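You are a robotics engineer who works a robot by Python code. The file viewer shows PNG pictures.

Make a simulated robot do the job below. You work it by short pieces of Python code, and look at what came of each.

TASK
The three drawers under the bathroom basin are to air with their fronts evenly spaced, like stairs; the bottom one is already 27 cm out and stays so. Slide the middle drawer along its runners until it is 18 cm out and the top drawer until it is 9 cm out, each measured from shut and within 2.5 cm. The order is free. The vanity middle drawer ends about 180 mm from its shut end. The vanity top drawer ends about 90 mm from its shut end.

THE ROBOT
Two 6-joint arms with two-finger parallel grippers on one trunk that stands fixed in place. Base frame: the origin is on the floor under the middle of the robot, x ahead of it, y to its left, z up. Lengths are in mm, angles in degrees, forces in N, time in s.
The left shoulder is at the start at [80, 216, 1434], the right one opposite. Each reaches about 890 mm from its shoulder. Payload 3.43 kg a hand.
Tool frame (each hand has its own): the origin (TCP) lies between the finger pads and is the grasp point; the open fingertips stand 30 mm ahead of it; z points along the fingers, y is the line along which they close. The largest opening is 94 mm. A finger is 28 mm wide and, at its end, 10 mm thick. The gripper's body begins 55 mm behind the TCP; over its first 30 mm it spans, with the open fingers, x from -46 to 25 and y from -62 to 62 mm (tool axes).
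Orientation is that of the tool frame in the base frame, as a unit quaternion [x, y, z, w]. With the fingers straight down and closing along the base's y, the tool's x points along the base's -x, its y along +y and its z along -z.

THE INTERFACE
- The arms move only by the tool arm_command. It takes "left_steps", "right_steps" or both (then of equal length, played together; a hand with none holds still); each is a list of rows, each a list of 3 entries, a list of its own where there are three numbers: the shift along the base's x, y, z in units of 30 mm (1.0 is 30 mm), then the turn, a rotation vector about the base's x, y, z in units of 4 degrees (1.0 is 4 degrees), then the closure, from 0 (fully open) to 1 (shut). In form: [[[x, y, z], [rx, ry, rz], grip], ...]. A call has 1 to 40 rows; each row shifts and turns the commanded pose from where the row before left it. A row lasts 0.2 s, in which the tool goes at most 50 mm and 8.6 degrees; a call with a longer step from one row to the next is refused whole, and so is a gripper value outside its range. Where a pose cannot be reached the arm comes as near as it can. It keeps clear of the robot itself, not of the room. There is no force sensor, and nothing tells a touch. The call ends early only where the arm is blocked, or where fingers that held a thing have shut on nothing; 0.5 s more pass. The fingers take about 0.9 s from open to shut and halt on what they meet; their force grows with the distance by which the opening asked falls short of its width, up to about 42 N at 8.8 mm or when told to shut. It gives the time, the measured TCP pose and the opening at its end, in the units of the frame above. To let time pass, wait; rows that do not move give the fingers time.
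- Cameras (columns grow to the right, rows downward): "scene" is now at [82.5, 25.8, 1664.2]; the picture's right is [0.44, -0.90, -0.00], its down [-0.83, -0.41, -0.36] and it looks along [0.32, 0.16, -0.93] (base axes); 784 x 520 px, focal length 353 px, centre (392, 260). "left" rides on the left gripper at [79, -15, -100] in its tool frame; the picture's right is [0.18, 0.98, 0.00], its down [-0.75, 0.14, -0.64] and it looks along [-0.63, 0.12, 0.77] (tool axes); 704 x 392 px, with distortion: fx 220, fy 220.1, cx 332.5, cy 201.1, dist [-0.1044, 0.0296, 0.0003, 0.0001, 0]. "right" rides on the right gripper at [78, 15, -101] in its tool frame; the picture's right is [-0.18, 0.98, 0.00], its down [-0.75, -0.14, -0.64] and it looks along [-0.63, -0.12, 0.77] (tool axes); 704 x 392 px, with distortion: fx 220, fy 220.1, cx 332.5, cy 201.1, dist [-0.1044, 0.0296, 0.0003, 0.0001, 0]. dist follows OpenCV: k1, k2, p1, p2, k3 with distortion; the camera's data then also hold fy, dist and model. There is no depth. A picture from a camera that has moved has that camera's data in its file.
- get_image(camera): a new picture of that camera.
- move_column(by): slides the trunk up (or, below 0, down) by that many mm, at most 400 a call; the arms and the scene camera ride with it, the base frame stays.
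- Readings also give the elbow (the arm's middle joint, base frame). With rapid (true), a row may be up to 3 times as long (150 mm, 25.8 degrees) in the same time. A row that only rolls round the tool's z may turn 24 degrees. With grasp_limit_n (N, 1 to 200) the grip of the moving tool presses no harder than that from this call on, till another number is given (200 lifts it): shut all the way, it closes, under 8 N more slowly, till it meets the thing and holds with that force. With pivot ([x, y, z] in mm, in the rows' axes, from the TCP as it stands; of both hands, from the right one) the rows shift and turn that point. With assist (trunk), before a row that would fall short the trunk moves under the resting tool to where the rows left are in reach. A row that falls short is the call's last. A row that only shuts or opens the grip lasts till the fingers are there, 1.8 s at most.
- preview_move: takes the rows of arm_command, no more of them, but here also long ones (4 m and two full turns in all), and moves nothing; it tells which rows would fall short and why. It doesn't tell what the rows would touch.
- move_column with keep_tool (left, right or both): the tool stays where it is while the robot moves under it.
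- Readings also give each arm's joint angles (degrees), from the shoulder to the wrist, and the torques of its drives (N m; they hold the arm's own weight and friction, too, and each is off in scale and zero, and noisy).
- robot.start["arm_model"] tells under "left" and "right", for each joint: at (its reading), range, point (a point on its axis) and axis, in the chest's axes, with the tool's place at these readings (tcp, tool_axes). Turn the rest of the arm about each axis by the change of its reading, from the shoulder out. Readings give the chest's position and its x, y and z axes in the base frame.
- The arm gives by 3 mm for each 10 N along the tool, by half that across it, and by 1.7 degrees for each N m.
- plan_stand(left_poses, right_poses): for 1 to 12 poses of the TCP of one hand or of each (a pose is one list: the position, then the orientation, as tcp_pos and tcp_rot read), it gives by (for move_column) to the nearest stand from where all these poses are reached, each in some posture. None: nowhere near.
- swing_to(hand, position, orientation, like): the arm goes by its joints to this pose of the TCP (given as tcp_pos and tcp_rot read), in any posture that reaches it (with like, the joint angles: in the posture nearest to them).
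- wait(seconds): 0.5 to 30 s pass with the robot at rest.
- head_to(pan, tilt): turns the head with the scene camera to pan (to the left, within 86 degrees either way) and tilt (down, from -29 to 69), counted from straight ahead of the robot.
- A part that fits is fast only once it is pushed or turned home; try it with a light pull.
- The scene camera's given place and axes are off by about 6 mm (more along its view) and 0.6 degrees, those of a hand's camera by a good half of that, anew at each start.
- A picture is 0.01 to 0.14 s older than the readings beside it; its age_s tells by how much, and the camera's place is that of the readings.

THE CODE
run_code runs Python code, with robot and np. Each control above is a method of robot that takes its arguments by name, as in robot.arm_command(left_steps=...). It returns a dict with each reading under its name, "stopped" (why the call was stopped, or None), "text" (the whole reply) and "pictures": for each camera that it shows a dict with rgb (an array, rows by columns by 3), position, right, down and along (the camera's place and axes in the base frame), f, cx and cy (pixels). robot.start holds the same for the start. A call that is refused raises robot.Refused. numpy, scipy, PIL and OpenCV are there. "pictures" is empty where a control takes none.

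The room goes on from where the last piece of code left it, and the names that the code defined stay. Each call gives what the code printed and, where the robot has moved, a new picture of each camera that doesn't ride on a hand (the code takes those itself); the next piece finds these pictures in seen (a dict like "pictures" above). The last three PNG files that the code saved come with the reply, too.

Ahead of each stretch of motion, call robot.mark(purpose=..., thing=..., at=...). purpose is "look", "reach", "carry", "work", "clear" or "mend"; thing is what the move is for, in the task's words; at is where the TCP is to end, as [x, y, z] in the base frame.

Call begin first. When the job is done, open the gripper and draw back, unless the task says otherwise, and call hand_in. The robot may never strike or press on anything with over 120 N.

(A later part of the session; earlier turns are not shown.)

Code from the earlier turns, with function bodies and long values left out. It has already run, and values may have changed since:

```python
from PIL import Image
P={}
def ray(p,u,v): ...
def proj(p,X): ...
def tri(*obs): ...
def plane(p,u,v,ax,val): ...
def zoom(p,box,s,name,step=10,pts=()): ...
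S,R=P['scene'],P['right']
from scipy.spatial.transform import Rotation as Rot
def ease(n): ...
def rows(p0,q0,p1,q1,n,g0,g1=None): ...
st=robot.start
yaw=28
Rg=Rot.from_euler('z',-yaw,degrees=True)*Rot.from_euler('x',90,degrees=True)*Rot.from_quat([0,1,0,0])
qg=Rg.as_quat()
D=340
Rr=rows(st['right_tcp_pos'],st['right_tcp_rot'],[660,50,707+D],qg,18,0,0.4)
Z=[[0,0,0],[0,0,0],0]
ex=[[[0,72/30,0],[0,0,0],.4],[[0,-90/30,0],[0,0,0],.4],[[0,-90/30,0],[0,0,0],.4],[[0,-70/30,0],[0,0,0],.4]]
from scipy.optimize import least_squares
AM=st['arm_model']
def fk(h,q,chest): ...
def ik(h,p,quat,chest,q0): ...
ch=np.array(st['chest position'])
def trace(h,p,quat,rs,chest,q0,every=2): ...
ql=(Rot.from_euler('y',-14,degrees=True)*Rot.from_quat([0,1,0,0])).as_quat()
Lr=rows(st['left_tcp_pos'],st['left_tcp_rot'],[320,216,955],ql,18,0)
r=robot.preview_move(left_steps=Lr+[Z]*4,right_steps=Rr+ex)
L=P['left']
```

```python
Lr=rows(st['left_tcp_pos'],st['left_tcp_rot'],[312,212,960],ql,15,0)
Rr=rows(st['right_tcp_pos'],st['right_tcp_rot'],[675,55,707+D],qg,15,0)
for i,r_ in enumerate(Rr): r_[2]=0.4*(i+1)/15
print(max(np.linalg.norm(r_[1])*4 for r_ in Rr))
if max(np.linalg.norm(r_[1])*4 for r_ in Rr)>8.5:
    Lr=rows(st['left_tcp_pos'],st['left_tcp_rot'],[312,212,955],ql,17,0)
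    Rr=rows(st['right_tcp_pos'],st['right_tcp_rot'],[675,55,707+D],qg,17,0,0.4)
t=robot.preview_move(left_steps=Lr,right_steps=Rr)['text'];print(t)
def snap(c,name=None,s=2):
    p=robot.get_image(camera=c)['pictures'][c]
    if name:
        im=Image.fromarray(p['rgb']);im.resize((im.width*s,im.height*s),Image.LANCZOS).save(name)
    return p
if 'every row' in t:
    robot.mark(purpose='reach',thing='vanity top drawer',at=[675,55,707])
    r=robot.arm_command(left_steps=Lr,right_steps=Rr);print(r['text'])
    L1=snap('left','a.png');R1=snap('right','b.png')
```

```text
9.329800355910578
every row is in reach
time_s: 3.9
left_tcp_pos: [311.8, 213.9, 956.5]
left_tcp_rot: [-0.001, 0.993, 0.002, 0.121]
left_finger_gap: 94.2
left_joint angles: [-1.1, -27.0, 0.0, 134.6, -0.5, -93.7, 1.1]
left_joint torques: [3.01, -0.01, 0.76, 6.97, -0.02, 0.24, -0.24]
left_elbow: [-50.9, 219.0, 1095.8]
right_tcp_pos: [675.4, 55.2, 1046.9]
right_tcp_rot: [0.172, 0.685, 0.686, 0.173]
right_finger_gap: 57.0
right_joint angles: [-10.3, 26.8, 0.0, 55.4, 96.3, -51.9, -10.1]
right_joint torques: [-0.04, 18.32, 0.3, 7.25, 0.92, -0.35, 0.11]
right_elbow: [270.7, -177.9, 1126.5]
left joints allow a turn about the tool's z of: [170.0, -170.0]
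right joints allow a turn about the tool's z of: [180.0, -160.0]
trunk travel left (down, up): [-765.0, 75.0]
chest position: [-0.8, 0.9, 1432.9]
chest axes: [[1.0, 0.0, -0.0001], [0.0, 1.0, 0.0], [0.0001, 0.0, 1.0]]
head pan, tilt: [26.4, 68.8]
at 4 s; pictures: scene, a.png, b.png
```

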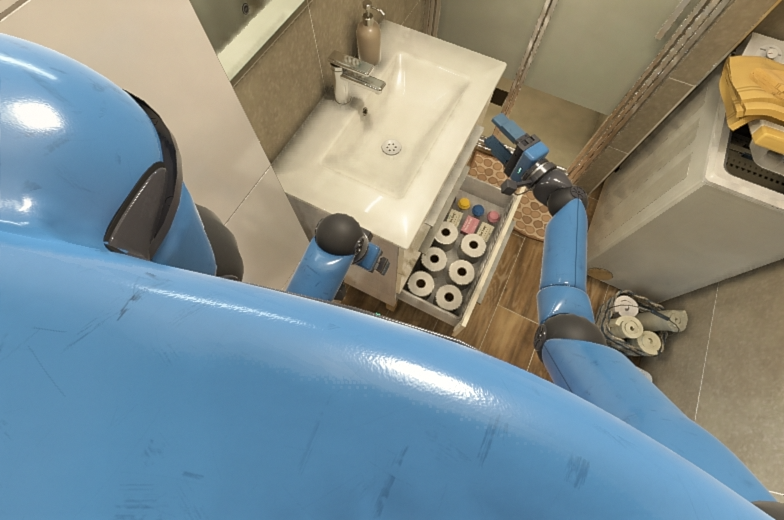

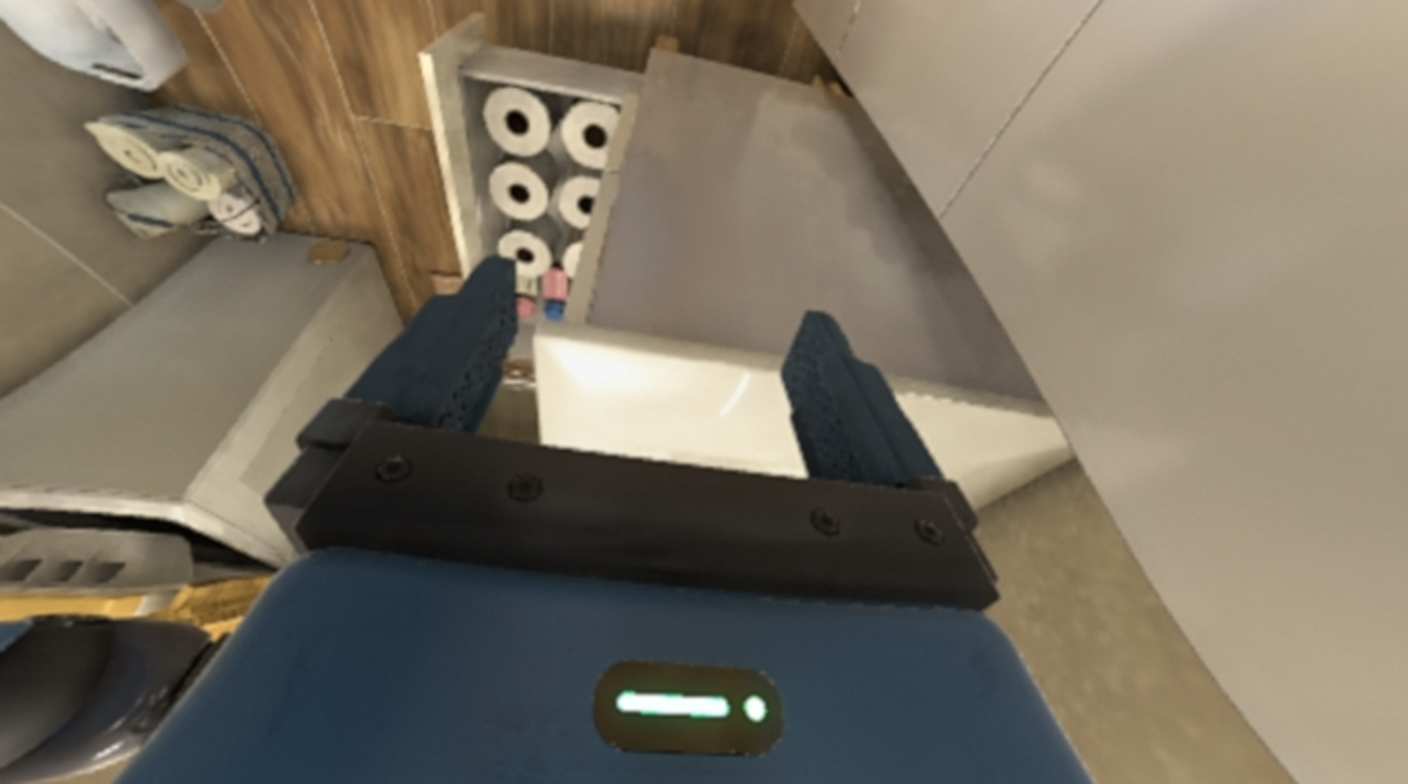

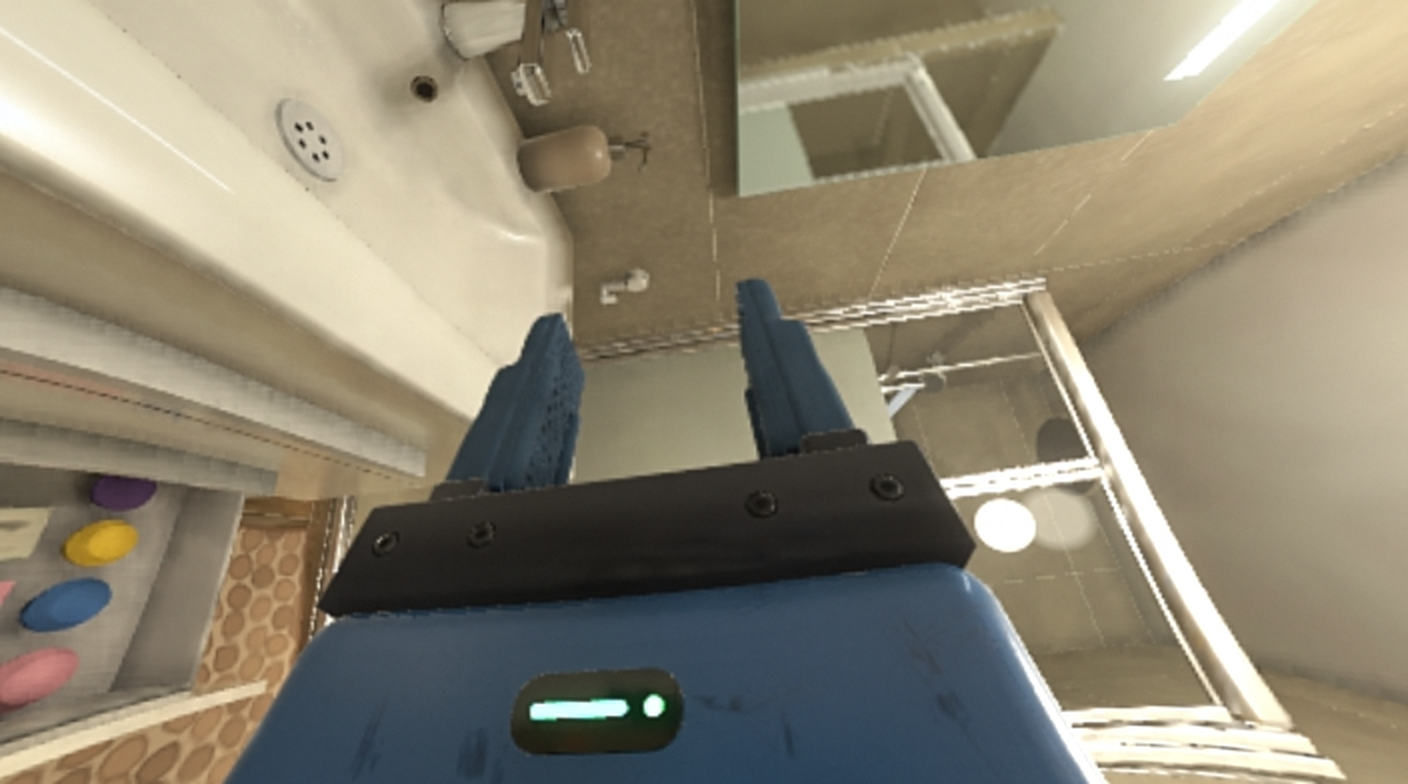

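```python
S1=seen['scene']
print('cabinet gap end',tri((S1,270,165),(L1,470,109)))
print('counter corner',tri((S1,407,248.5),(L1,267,162)))
print('bot front near top',tri((S1,465,326.5),(L1,209.5,26.5)))
print('top handle far',tri((S1,483.5,126.5),(R1,212,238)),'mid far',tri((S1,469.5,166.5),(R1,138,249)))
print('drain',tri((S1,391.7,146.5),(R1,155.5,70.5),(P['left'],320.5,204)))
```

```text
cabinet gap end (array([486.2, 634.4, 610.4]), [121.6, 121.6])
counter corner (array([411.4, 145.4, 841.5]), [3.0, 3.0])
bot front near top (array([ 413.4, -103.1,  398.7]), [3.5, 3.5])
top handle far (array([953.5, 123.6, 749.1]), [1.4, 1.4]) mid far (array([988.2, 129.3, 498.2]), [6.9, 6.9])
drain (array([738.2, 354. , 762.6]), [1.6, 2.6, 2.0])
at 4 s; pictures: none, as the robot has not moved
```

```python
print('cabinet gap end',tri((S1,270,165),(L1,418,31)))
# vertical edge by azimuths
def az(p,u,v):
    o,d=ray(p,u,v);return o[:2],d[:2]/np.linalg.norm(d[:2]),d
for q in [(470,109),(418,31),(398,3),(540,228),(645,390)]:print(q,az(L1,*q))
for q in [(190,0),(270,165),(338,303)]:print(q,az(S1,*q))
o1,d1,_=az(S1,270,165);o2,d2,_=az(L1,540,228)
t=np.linalg.solve(np.c_[d1,-d2],o2-o1);print(o1+t[0]*d1)
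```

```text
cabinet gap end (array([  69.1,  -18.7, 1715.1]), [14.3, 14.3])
(470, 109) (array([210.4, 195.7]), array([0.51039098, 0.85994247]), array([ 0.3304346 ,  0.55673935, -0.76213796]))
(418, 31) (array([210.4, 195.7]), array([0.5033311 , 0.86409363]), array([ 0.17845395,  0.30636081, -0.93503863]))
(398, 3) (array([210.4, 195.7]), array([0.50052662, 0.86572114]), array([ 0.12296791,  0.21268783, -0.96935173]))
(540, 228) (array([210.4, 195.7]), array([0.51446697, 0.85751019]), array([ 0.47884105,  0.79812914, -0.36565165]))
(645, 390) (array([210.4, 195.7]), array([0.52126086, 0.8533974 ]), array([0.52091228, 0.85282671, 0.03656494]))
(190, 0) (array([82.1, 25.9]), array([0.57328784, 0.81935405]), array([ 0.50095401,  0.71597314, -0.48623815]))
(270, 165) (array([82.1, 25.9]), array([0.56184704, 0.82724114]), array([ 0.36229242,  0.5334249 , -0.76433113]))
(338, 303) (array([82.1, 25.9]), array([0.52971326, 0.84817679]), array([ 0.15180553,  0.24307099, -0.95805614]))
[308.6536821  359.46859619]
at 4 s; pictures: none, as the robot has not moved
```

```python
robot.mark(purpose='reach',thing='vanity top drawer',at=[675,55,707])
r=robot.move_column(by=-D);print(r['text'])
L2=snap('left','a.png');R2=snap('right','b.png')
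```

```text
time_s: 8.6
left_tcp_pos: [312.2, 214.2, 616.3]
left_tcp_rot: [-0.001, 0.993, 0.002, 0.121]
left_finger_gap: 94.2
left_joint angles: [-0.9, -26.9, 0.0, 134.7, -0.5, -93.9, 1.0]
left_joint torques: [2.94, 0.72, 0.45, 6.74, -0.07, 0.4, -0.23]
left_elbow: [-52.2, 218.8, 754.5]
right_tcp_pos: [675.0, 55.5, 708.3]
right_tcp_rot: [0.171, 0.686, 0.686, 0.173]
right_finger_gap: 57.0
right_joint angles: [-10.4, 26.8, 0.0, 55.5, 96.2, -51.9, -10.0]
right_joint torques: [0.25, 18.65, 0.28, 6.66, 1.08, -0.4, -0.01]
right_elbow: [270.8, -180.8, 787.0]
trunk travel left (down, up): [-425.0, 415.0]
chest position: [-0.2, 0.8, 1092.5]
chest axes: [[1.0, 0.0, -0.0001], [0.0, 1.0, 0.0], [0.0001, 0.0, 1.0]]
head pan, tilt: [26.4, 68.8]
at 9 s; pictures: scene, a.png, b.png
```

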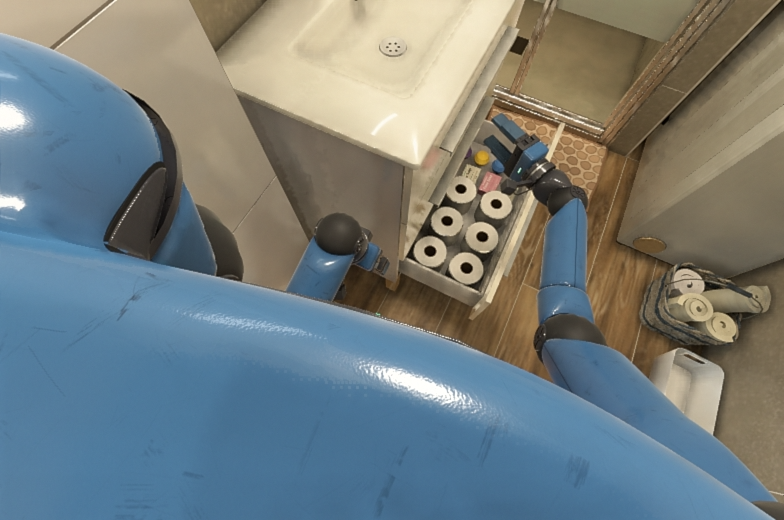

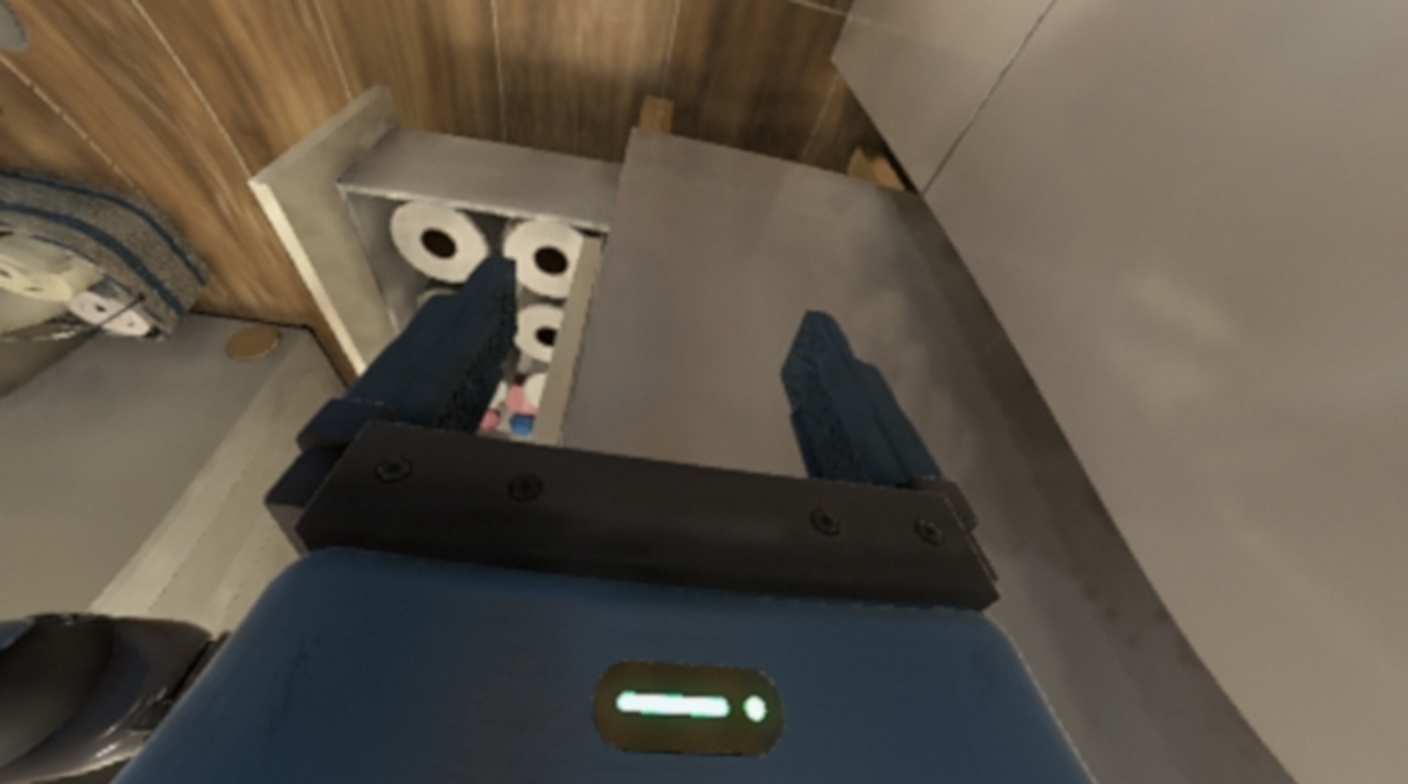

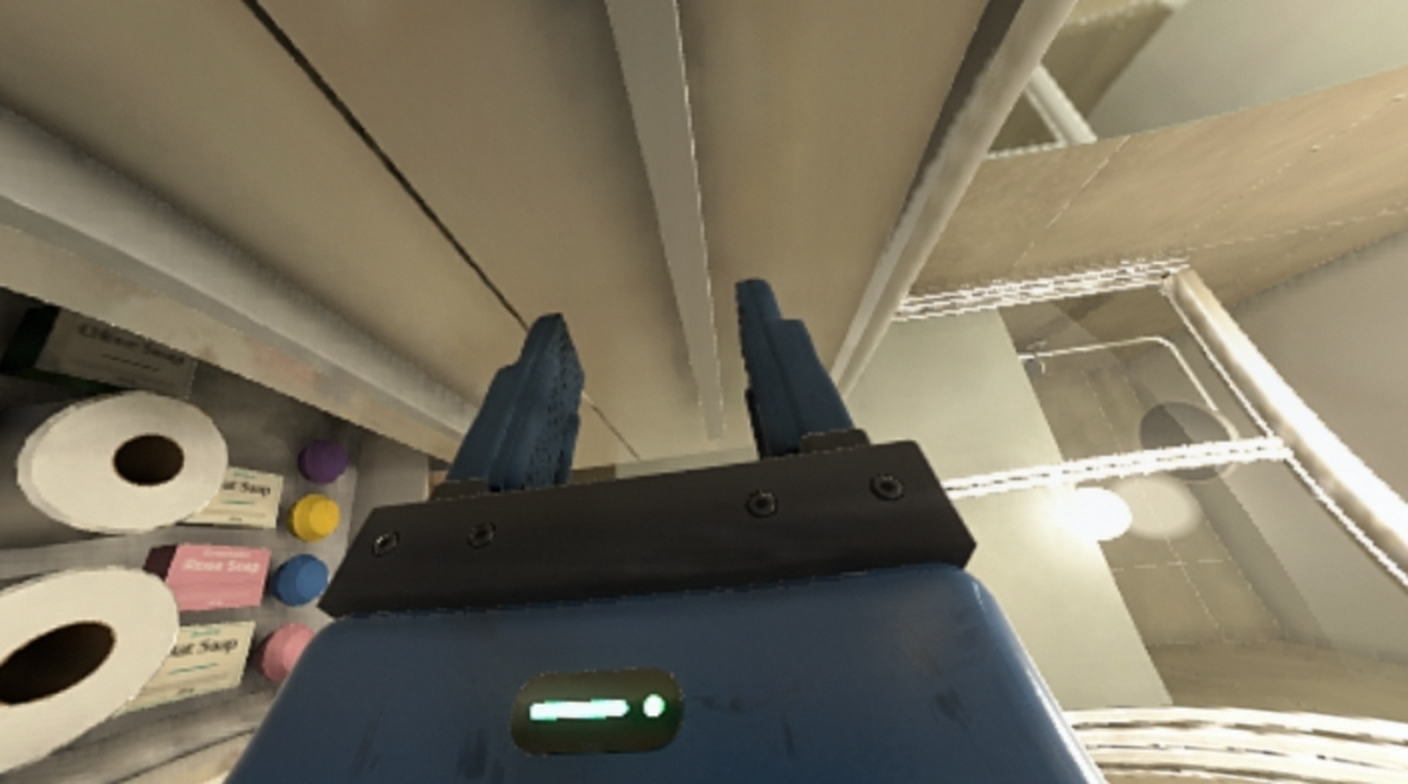

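```python
S2=seen['scene']
def line_yz(*obs):
    A=np.zeros((2,2));b=np.zeros(2);Rs=[]
    for ob in obs:
        o,d=ray(*ob);o=o[1:];d=d[1:]/np.linalg.norm(d[1:]);M=np.eye(2)-np.outer(d,d);A+=M;b+=M@o;Rs.append((o,M))
    X=np.linalg.solve(A,b);return X.round(1),[round(float(np.linalg.norm(M@(X-o))),1) for o,M in Rs]
print(R2['position'])
print('top edge',[plane(R2,*q,1,131) for q in [(337,0),(349,110),(361,218)]])
print('lip bottom',[plane(R2,*q,1,131) for q in [(302.5,0),(331,110),(354,218)]])
print('top edge',line_yz((R2,337,0),(R,503,69),(S,432.5,225.5)),line_yz((R2,337,0),(R,503,69)),line_yz((R2,337,0),(R1,212,238)))
print('gap',line_yz((R2,124,0),(R,479,69)),line_yz((R2,250,149),(R,479,69),(R1,100,211)))
print('mid edge',line_yz((R2,0,98),(R,449,14.5)),'lip',line_yz((R2,0,111),(R,446.3,15)))
zoom(R2,(0,0,400,260),3,'a.png',20,[[x,y,z] for x in range(650,1000,50) for y,z in [(131,715),(131,700),(131,482),(131,467),(161,594)]])
zoom(S2,(390,10,590,330),4,'b.png',20,[[x,y,z] for x in (570,990) for y,z in [(131,715),(161,715),(131,482),(161,482),(-139,249)]])
```

```text
[559.5   4.2 721.3]
top edge [array([615.3, 131. , 725.4]), array([689.4, 131. , 723.9]), array([974.7, 131. , 720.6])]
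lip bottom [array([611.9, 131. , 709.1]), array([686.1, 131. , 710.4]), array([968.6, 131. , 707.3])]
top edge (array([127.7, 724.4]), [0.8, 1.8, 1.5]) (array([125. , 725.2]), [0.0, 0.0]) (array([131.9, 725.4]), [0.0, 0.0])
gap (array([146.9, 618.7]), [0.0, 0.0]) (array([156.3, 609.2]), [1.1, 3.4, 2.4])
mid edge (array([ 97.4, 565.8]), [0.0, 0.0]) lip (array([ 94.6, 559.9]), [0.0, 0.0])
at 9 s; pictures: a.png, b.png
```

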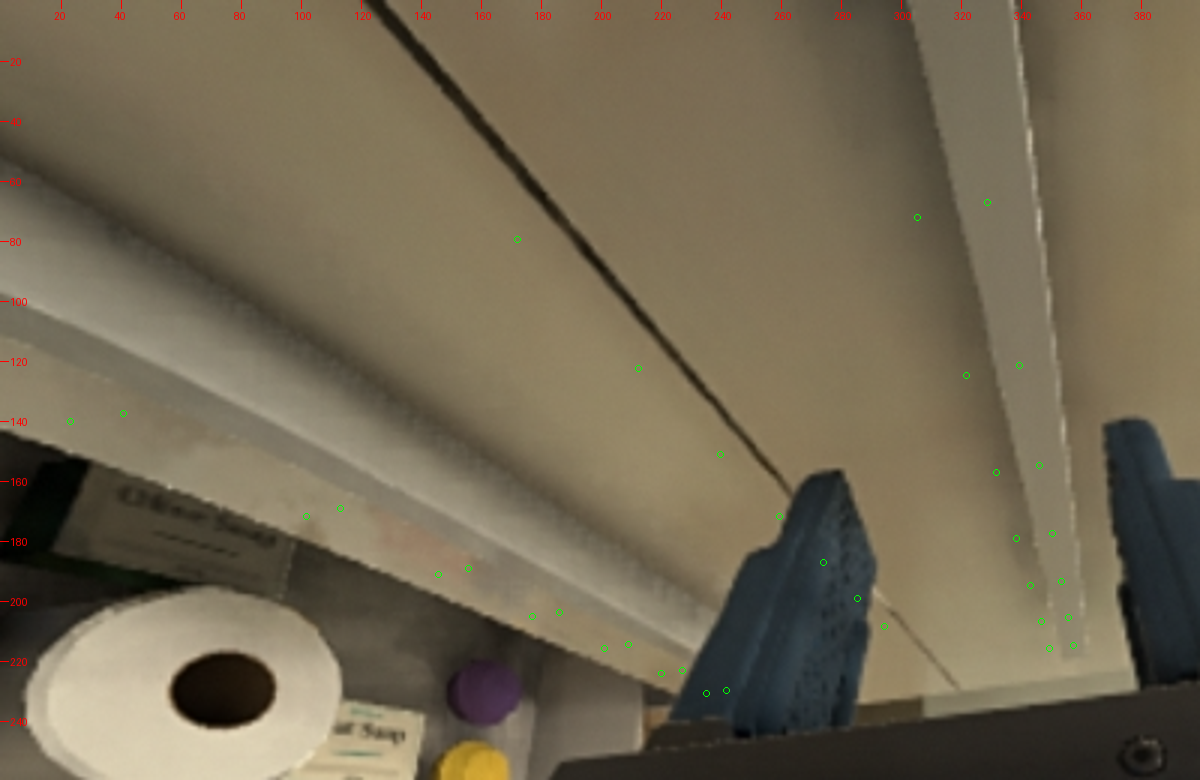

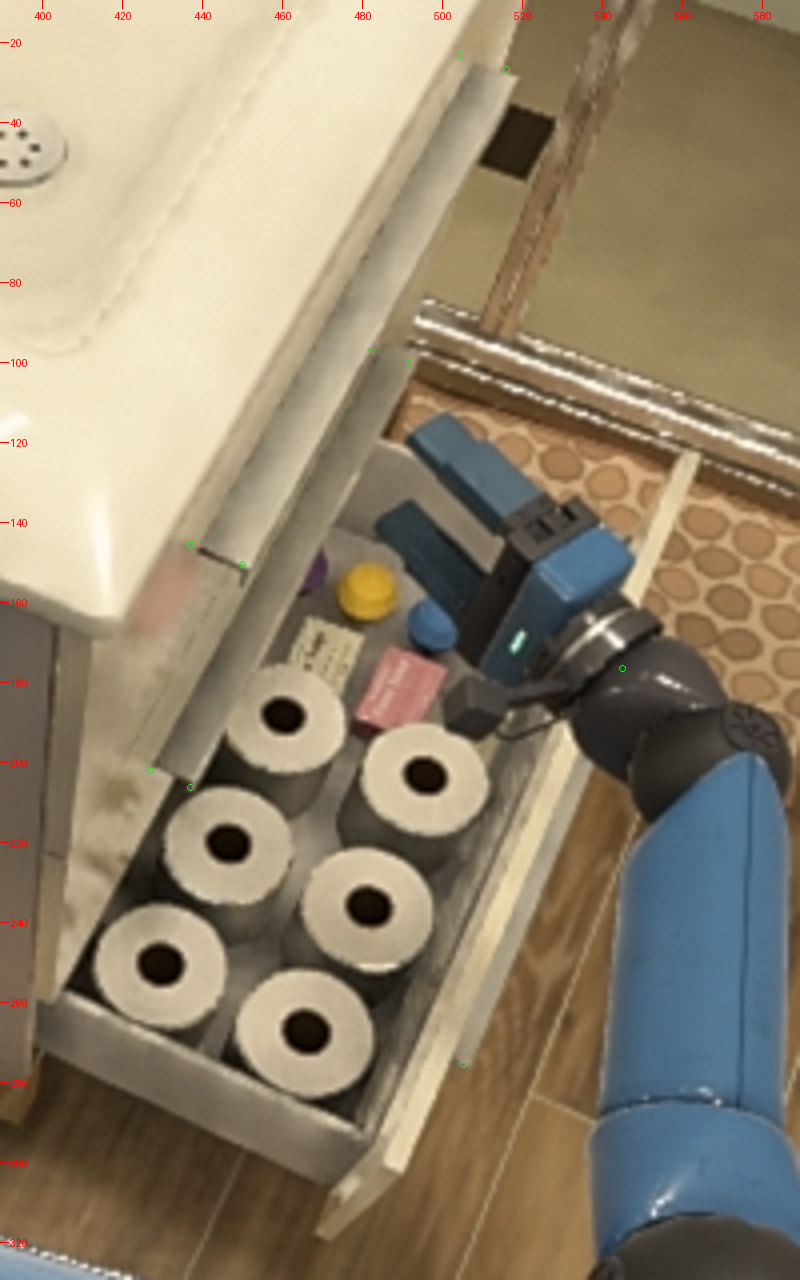

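```python
def corr(p,e):
    M=np.c_[p['right'],p['down'],p['along']];M2=M@Rot.from_rotvec(np.radians(e[:3])).as_matrix()
    q=dict(p);q['right'],q['down'],q['along']=M2.T;q['position']=p['position']+M@e[3:];return q
views={'S':(S,0),'S2':(S2,0),'R':(R,1),'R1':(R1,1),'R2':(R2,1),'L':(P['left'],2),'L1':(L1,2),'L2':(L2,2)}
ptsobs={
'r1':[('S',473,244.2),('R',374.5,101.3),('S2',495.8,203.6),('L1',262,127.5)],
'r2':[('S',445,231.5),('R',411,95),('S2',460.4,188.5),('R2',74,229.7)],
'r3':[('S',461.2,271.2),('R',370.3,59.5),('S2',481.8,236.2),('L1',259.3,96)],
'r4':[('S',433.8,258.2),('R',409,52.7),('S2',446.8,220.7),('L1',293,102)],
'r5':[('S',448.5,296.6),('R',368,13.5),('S2',466,267.3),('L1',258.5,60.5),('L2',218.7,121)],
'r6':[('S',420.3,283),('S2',429.8,250.7),('L1',296.5,67.3),('L2',275,129.7)],
'drain':[('S',391.7,146.5),('R1',155.5,70.5),('L',320.5,204),('S2',392.8,46.3),('R',652,110)],
'yel':[('S',463.8,202),('S2',481.7,156),('R2',160.5,258.5)],
}
# structured: params y0(at x=700), slope, ztop, zmid, lip, depth, x0,x1, zgap, ymid offset
def model(m):
    y0,s,zt,zm,lip,dep,x0,x1,zg,dm=m
    return {'te':(y0,zt),'tl':(y0,zt-lip),'ti':(y0+dep,zt),'me':(y0+dm,zm),'ml':(y0+dm,zm-lip),'mi':(y0+dm+dep,zm),'g':(y0+dep,zg)}
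lines=[('te','R2',337,0),('te','R2',349,110),('te','R2',361,218),('tl','R2',302.5,0),('tl','R2',328.5,110),('tl','R2',354,218),
('te','R',503,69),('te','R',470.5,197),('tl','R',497.5,69),('ti','R',521,69),('ti','R',481,203),('ti','R',545,0),
('g','R2',124,0),('g','R2',200,90),('g','R2',262,163),('g','R2',318,228),('g','R',492.5,0),('g','R',479,69),('g','R',458,180),('g','R1',0,184),('g','R1',100,211),
('me','R2',0,98),('me','R2',120,157),('me','R2',230,218),('ml','R2',0,111),('mi','R2',0,53),('mi','R2',238,204),('me','R',445,69),('mi','R',457,69)]
ends=[('te',0,'S',432.5,225.5),('te',0,'R',520.5,4),('te',0,'S2',451.3,151.3),('te',1,'S',483.5,126.5),('te',1,'S2',519,28.8),('te',1,'R2',361,218),('te',1,'R1',212,238),
('ti',0,'S',424,222),('ti',0,'S2',438.8,146),('ti',1,'S2',507.5,25),('me',0,'S',425.5,254),('me',0,'R',449,14.5),('me',0,'S2',438,204.5),('mi',0,'S2',428,200),('mi',0,'S',418,250.5),('mi',0,'R',463,11.5),('me',1,'S',469.5,166.5),('me',1,'S2',494.5,98),('tl',0,'R',512.5,5.5)]
names=list(ptsobs)
X0=np.concatenate([tri(*[(views[v][0],a,b) for v,a,b in ptsobs[n]])[0] for n in names])
def res(x):
    E=x[:18].reshape(3,6);m=x[18:28];X=x[28:].reshape(-1,3);V={k:corr(p,E[i]) for k,(p,i) in views.items()};Mo=model(m);out=[]
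    for n,Xi in zip(names,X):
        for v,a,b in ptsobs[n]: out+=list(proj(V[v],Xi)-[a,b])
    pt=lambda k,xx:[xx,Mo[k][0]+m[1]*(xx-700),Mo[k][1]]
    for k,v,a,b in lines:
        o,d=ray(V[v],a,b);t=(np.array(Mo[k])-o[1:])@d[1:]/(d[1:]@d[1:]);xx=o[0]+t*d[0]
        p1,p2=proj(V[v],pt(k,xx-3)),proj(V[v],pt(k,xx+3));e=(p2-p1)/np.linalg.norm(p2-p1);w=np.array([a,b])-p1
        out.append(e[0]*w[1]-e[1]*w[0])
    for k,i,v,a,b in ends: out+=list(proj(V[v],pt(k,m[6+i]))-[a,b])
    out+=list((E/np.array([[.6,.6,.6,5,5,8],[.35,.35,.35,3,3,4],[.35,.35,.35,3,3,4]])).ravel()*.7)
    return np.array(out)
sol=least_squares(res,np.r_[np.zeros(18),131,0,720,490,15,30,570,990,600,0,X0],loss='soft_l1',x_scale='jac')
E=sol.x[:18].reshape(3,6);print(E.round(2));print(sol.x[18:28].round(3));print(np.sqrt(np.diag(np.linalg.inv(sol.jac.T@sol.jac)))[18:28].round(2)*.7);print(sol.x[28:].reshape(-1,3).round());print(sol.fun.round(1))
```

```text
[[ 0.25  0.52 -0.84 -7.03 -0.53 -5.92]
 [ 0.22  0.44  0.09  1.53  1.86 -2.74]
 [-0.12  0.17 -0.03  1.47  5.96  1.54]]
[ 1.31960e+02  2.00000e-03  7.27460e+02  5.10367e+02  1.60100e+01
  2.96950e+01  5.67943e+02  9.88959e+02  6.09096e+02 -1.26200e+00]
[1.225 0.    1.673 2.268 0.476 0.49  3.08  4.039 1.883 0.966]
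[[ 796.  -16.  288.]
 [ 795.  115.  289.]
 [ 659.  -18.  287.]
 [ 658.  106.  290.]
 [ 534.  -15.  286.]
 [ 535.  111.  285.]
 [ 742.  358.  766.]
 [1009.  103.  230.]]
[ 0.1  0.1  0.2  0.1  0.  -0.  -0.1 -0.2  0.4  0.2  0.   0.5  0.2 -0.2
 -0.1 -0.3  0.1  0.1  0.3  0.2 -0.1  0.2 -0.2 -0.   0.3  0.3  0.1  0.
  0.1 -0.1  0.2 -0.1 -0.   0.1  0.   0.1 -0.   0.4 -0.4 -0.3  0.3  0.4
  0.2  0.2  0.2  0.3  0.4 -0.1  0.1  0.2 -0.5  0.1  0.4 -0.3 -0.1  0.1
  0.2 -0.1 -0.3 -0.3  0.2 -0.1  0.4 -0.4 -0.3 -0.3 -1.3  0.4  0.9  0.2
  0.3 -0.3  0.1  0.2 -0.8  0.  -0.3 -0.2 -0.3  0.4  0.  -0.1  0.2  0.2
  0.2 -1.3  0.8  0.1  0.3  1.8 -0.9 -0.  -0.  -0.6 -0.9 -0.4  0.   0.4
  0.2  0.3  0.   0.1  0.2 -0.5 -0.   0.9  0.6 -0.2  0.1 -0.8 -0.5 -0.1
 -0.  -0.2 -0.1 -0.3 -0.5  0.5 -0.4  0.1  0.2  0.   0.2 -0.3 -0.5  0.3
  0.   0.4 -0.3 -0.2  0.1  0.1  0.1  0.3  0.6 -1.  -1.  -0.1 -0.5  0.4
  0.9  0.2  0.4  0.4 -0.5 -0.2  0.3 -0.1  0.3  1.4  0.3]
at 9 s; pictures: none, as the robot has not moved
```

```python
cur=r
G=[675,122,719.5]
Rr=rows(cur['right_tcp_pos'],qg,G,qg,6,0.4,0.5)+[[[0,0,0],[0,0,0],1.0]]
t=robot.preview_move(right_steps=Rr)['text'];print(t)
robot.mark(purpose='reach',thing='vanity top drawer',at=G)
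r=robot.arm_command(right_steps=Rr);print(r['text'])
R3=snap('right','b.png')
```

```text
every row is in reach
time_s: 11.1
left_tcp_pos: [311.3, 213.0, 616.1]
left_tcp_rot: [-0.001, 0.993, 0.003, 0.122]
left_finger_gap: 94.2
left_joint angles: [-1.0, -27.0, 0.0, 134.6, -0.5, -93.7, 1.1]
left_joint torques: [3.06, 0.09, 0.75, 7.43, -0.02, 0.23, -0.24]
left_elbow: [-52.2, 218.8, 754.5]
right_tcp_pos: [674.8, 121.2, 722.4]
right_tcp_rot: [0.172, 0.685, 0.687, 0.172]
right_finger_gap: 17.1
right_joint angles: [-17.4, 29.6, 0.0, 53.2, 97.5, -44.9, -10.3]
right_joint torques: [-2.01, 14.82, 0.21, 4.26, -0.35, -0.11, 0.17]
right_elbow: [283.6, -149.5, 796.4]
right joints allow a turn about the tool's z of: [180.0, -160.0]
trunk travel left (down, up): [-425.0, 415.0]
chest position: [-1.3, -1.8, 1094.2]
chest axes: [[1.0, -0.0002, 0.0008], [0.0002, 1.0, 0.0006], [-0.0008, -0.0006, 1.0]]
head pan, tilt: [26.4, 68.8]
at 11 s; pictures: scene, b.png
```

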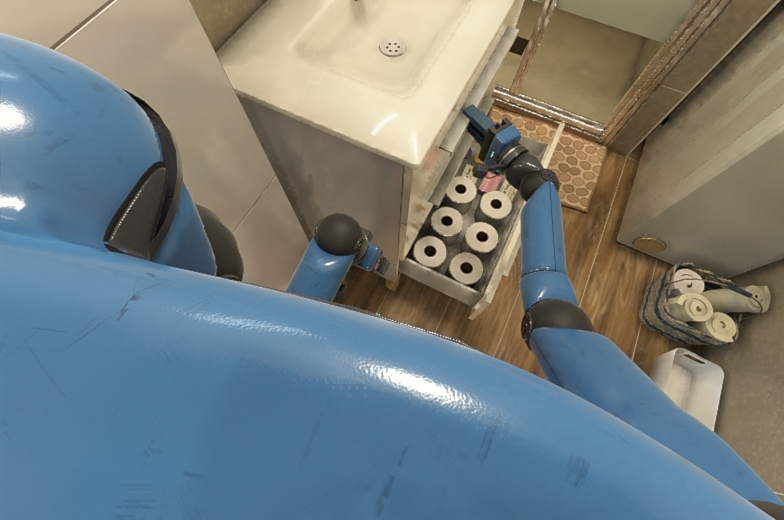

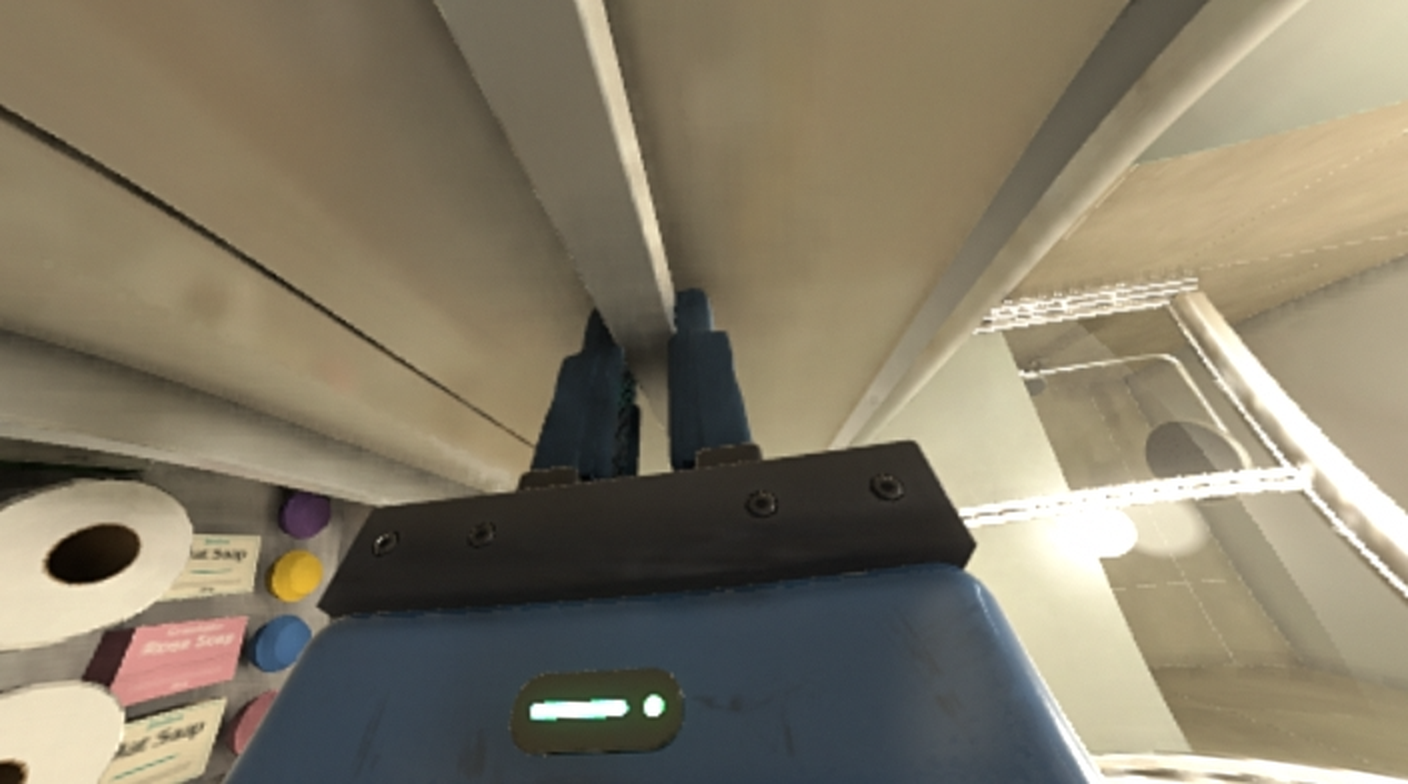

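```python
g_top=r
Rr=rows([0,0,0],qg,[0,-91,0],qg,10,1.0)
Rr[0][0][2]+=1.5/30;Rr[1][0][2]+=1.5/30
robot.mark(purpose='work',thing='vanity top drawer',at=[675,31,722])
r=robot.arm_command(right_steps=Rr);print(r['text'])
R4=snap('right','b.png')
```

```text
time_s: 13.5
left_tcp_pos: [311.6, 213.5, 614.8]
left_tcp_rot: [-0.001, 0.993, 0.002, 0.121]
left_finger_gap: 94.2
left_joint angles: [-0.9, -27.0, 0.0, 134.6, -0.5, -93.7, 1.0]
left_joint torques: [3.15, 0.26, 0.26, 7.09, -0.01, 0.37, -0.16]
left_elbow: [-50.0, 219.4, 755.0]
right_tcp_pos: [673.8, 33.8, 721.4]
right_tcp_rot: [0.171, 0.686, 0.686, 0.172]
right_finger_gap: 17.2
right_joint angles: [-7.8, 25.3, 0.0, 60.5, 93.1, -54.3, -5.3]
right_joint torques: [2.34, 16.76, 0.19, 6.05, 0.61, 0.34, 0.08]
right_elbow: [268.9, -191.1, 782.0]
right joints allow a turn about the tool's z of: [170.0, -160.0]
trunk travel left (down, up): [-425.0, 415.0]
chest position: [-0.4, -0.9, 1093.6]
chest axes: [[1.0, 0.0, 0.0], [0.0, 1.0, -0.0004], [0.0, 0.0004, 1.0]]
head pan, tilt: [26.4, 68.8]
at 14 s; pictures: scene, b.png
```

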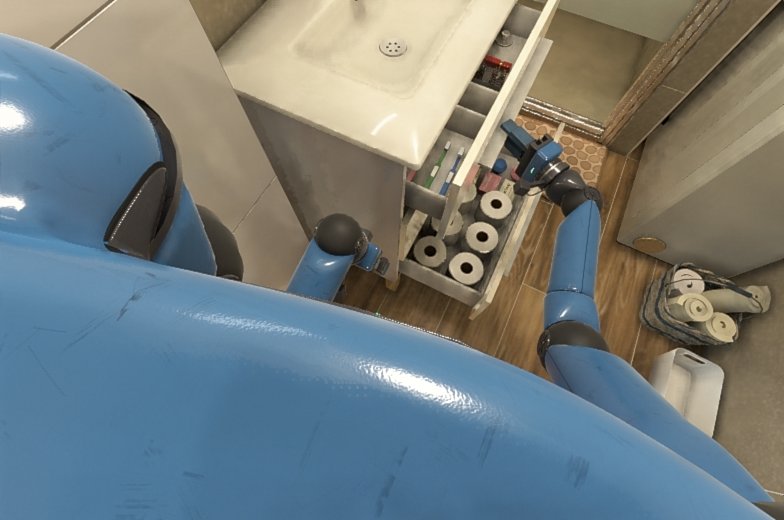

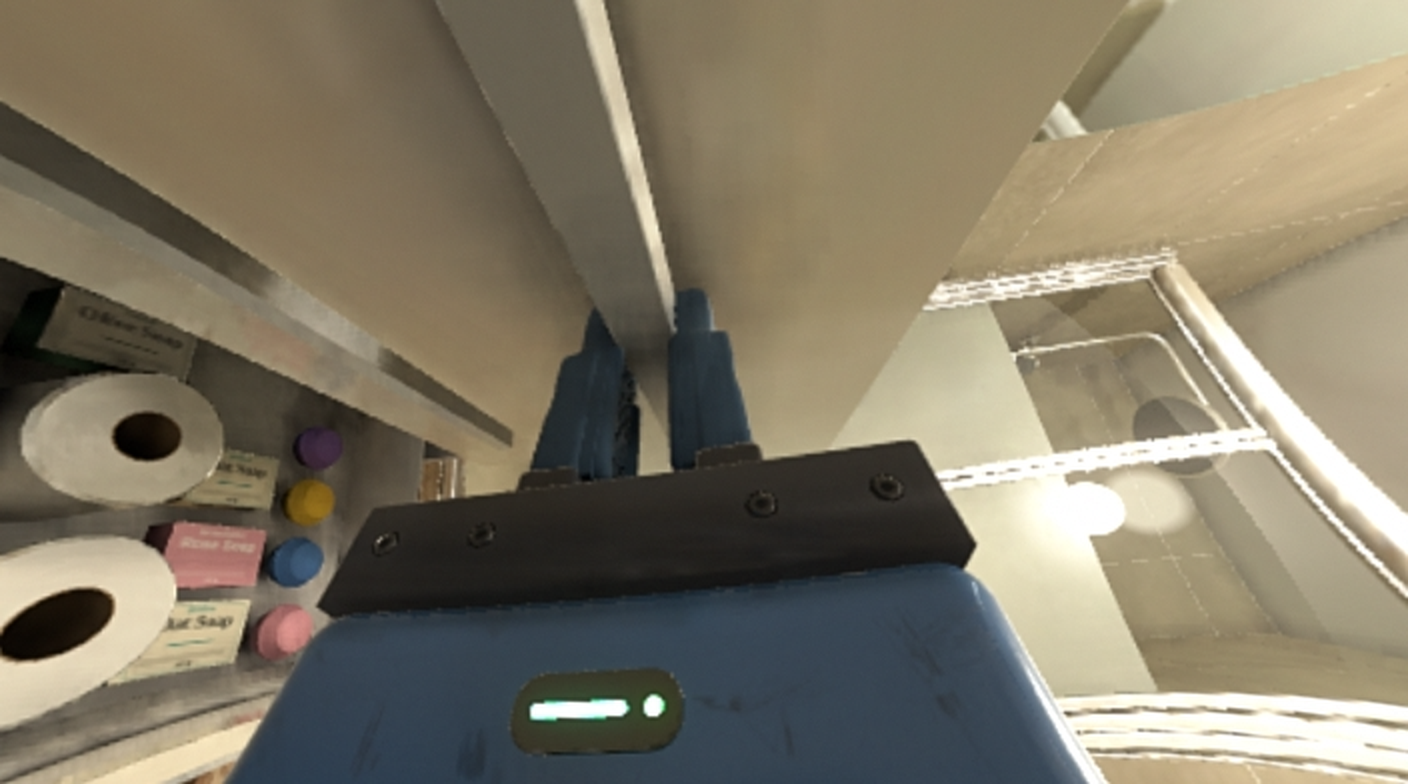

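```python
robot.mark(purpose='clear',thing='vanity top drawer',at=[675,-9,722])
Rr=[[[0,0,0],[0,0,0],0.45]]+rows([0,0,0],qg,[0,-40,0],qg,4,0.45)
r=robot.arm_command(right_steps=Rr);print(r['stopped'],r['right_tcp_pos'],r['right_finger_gap'])
R5=snap('right');S5=snap('scene')
print('top handle y',plane(corr(S5,E[0]),552,41,2,729))
if r['stopped'] is None and r['right_tcp_pos'][1]<-4 and r['right_finger_gap']>40:
    zoom(corr(S5,E[0]),(390,0,590,330),4,'a.png',20,[[x,y,z] for x in (568,989) for y,z in [(132-88,728),(162-88,728)]])
    Image.fromarray(R5['rgb']).resize((1408,784)).save('b.png')
```

```text
None [674.4, -7.9, 721.1] 52.1
top handle y [984.1  45.1 729. ]
at 16 s; pictures: scene, a.png, b.png
```

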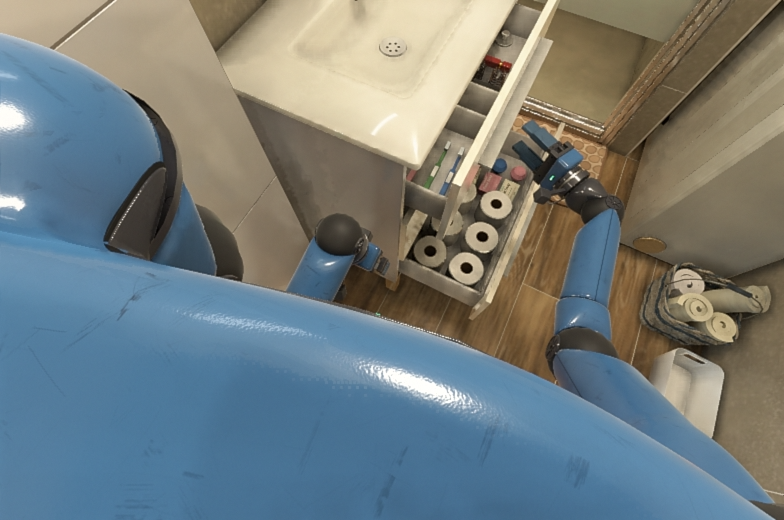

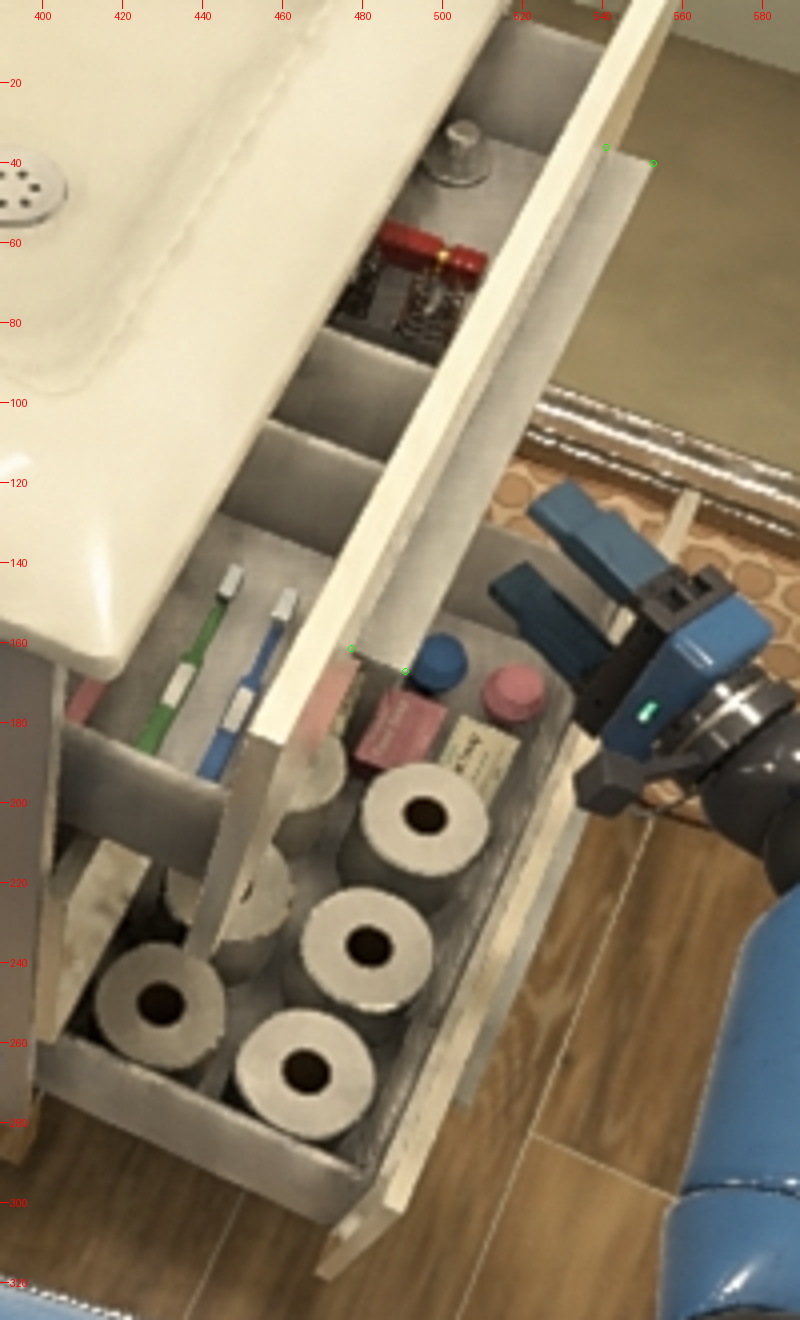

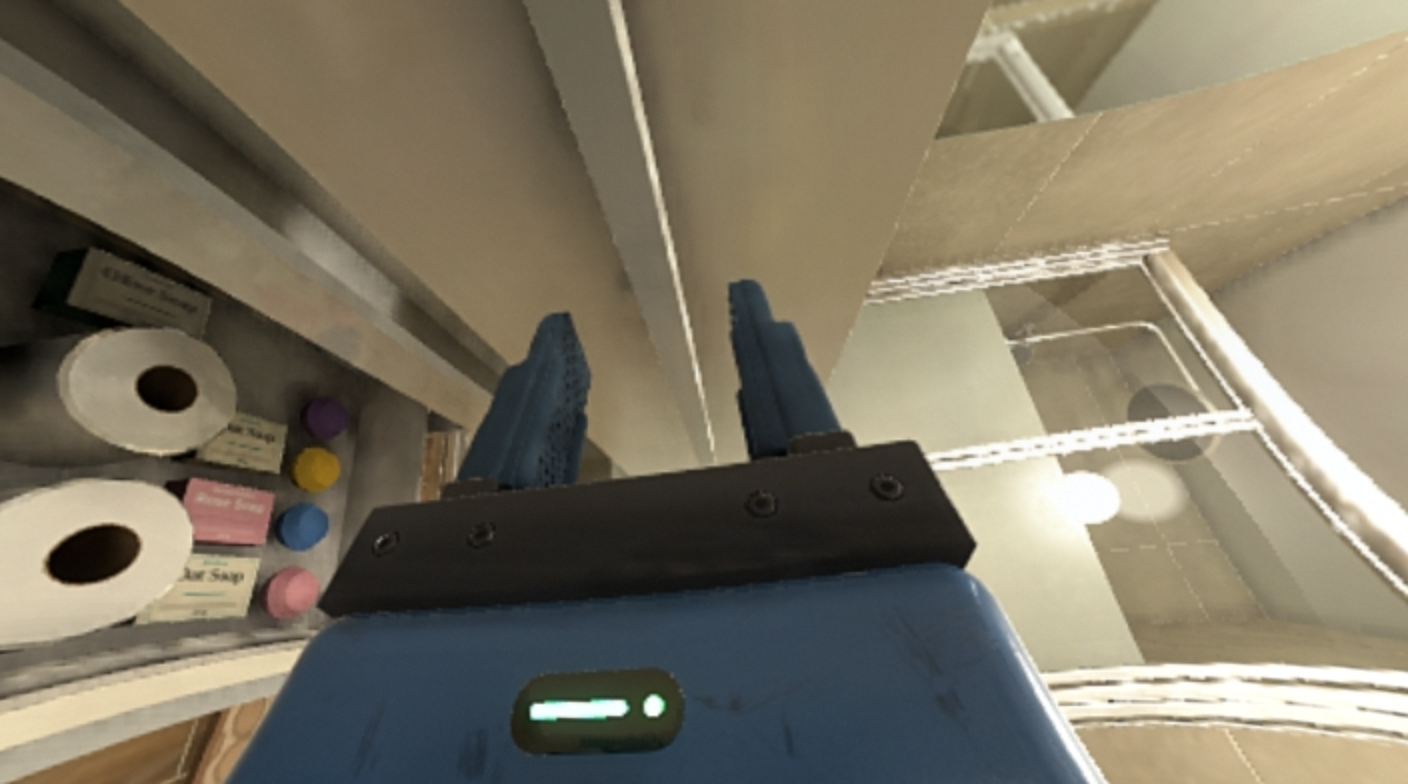

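```python
robot.mark(purpose='reach',thing='vanity middle drawer',at=[675,-8,502])
r=robot.move_column(by=-219);print(r['text'])
R6=snap('right','b.png');L6=snap('left','a.png')
```

```text
time_s: 18.9
left_tcp_pos: [311.1, 213.4, 397.8]
left_tcp_rot: [-0.001, 0.993, 0.002, 0.122]
left_finger_gap: 94.2
left_joint angles: [-0.9, -27.0, 0.0, 134.7, -0.5, -93.8, 0.9]
left_joint torques: [2.89, 0.99, -0.1, 6.76, -0.07, 0.15, -0.22]
left_elbow: [-52.8, 216.0, 535.6]
right_tcp_pos: [675.3, -8.3, 502.6]
right_tcp_rot: [0.171, 0.686, 0.686, 0.172]
right_finger_gap: 52.1
right_joint angles: [-3.0, 24.6, 0.0, 61.6, 92.3, -59.0, -4.5]
right_joint torques: [0.18, 18.21, 0.21, 6.91, 1.17, -0.27, 0.02]
right_elbow: [260.9, -203.2, 561.9]
trunk travel left (down, up): [-206.0, 634.0]
chest position: [-0.4, 0.2, 875.1]
chest axes: [[1.0, 0.0, -0.0001], [0.0, 1.0, 0.0], [0.0001, 0.0, 1.0]]
head pan, tilt: [26.4, 68.8]
at 19 s; pictures: scene, b.png, a.png
```

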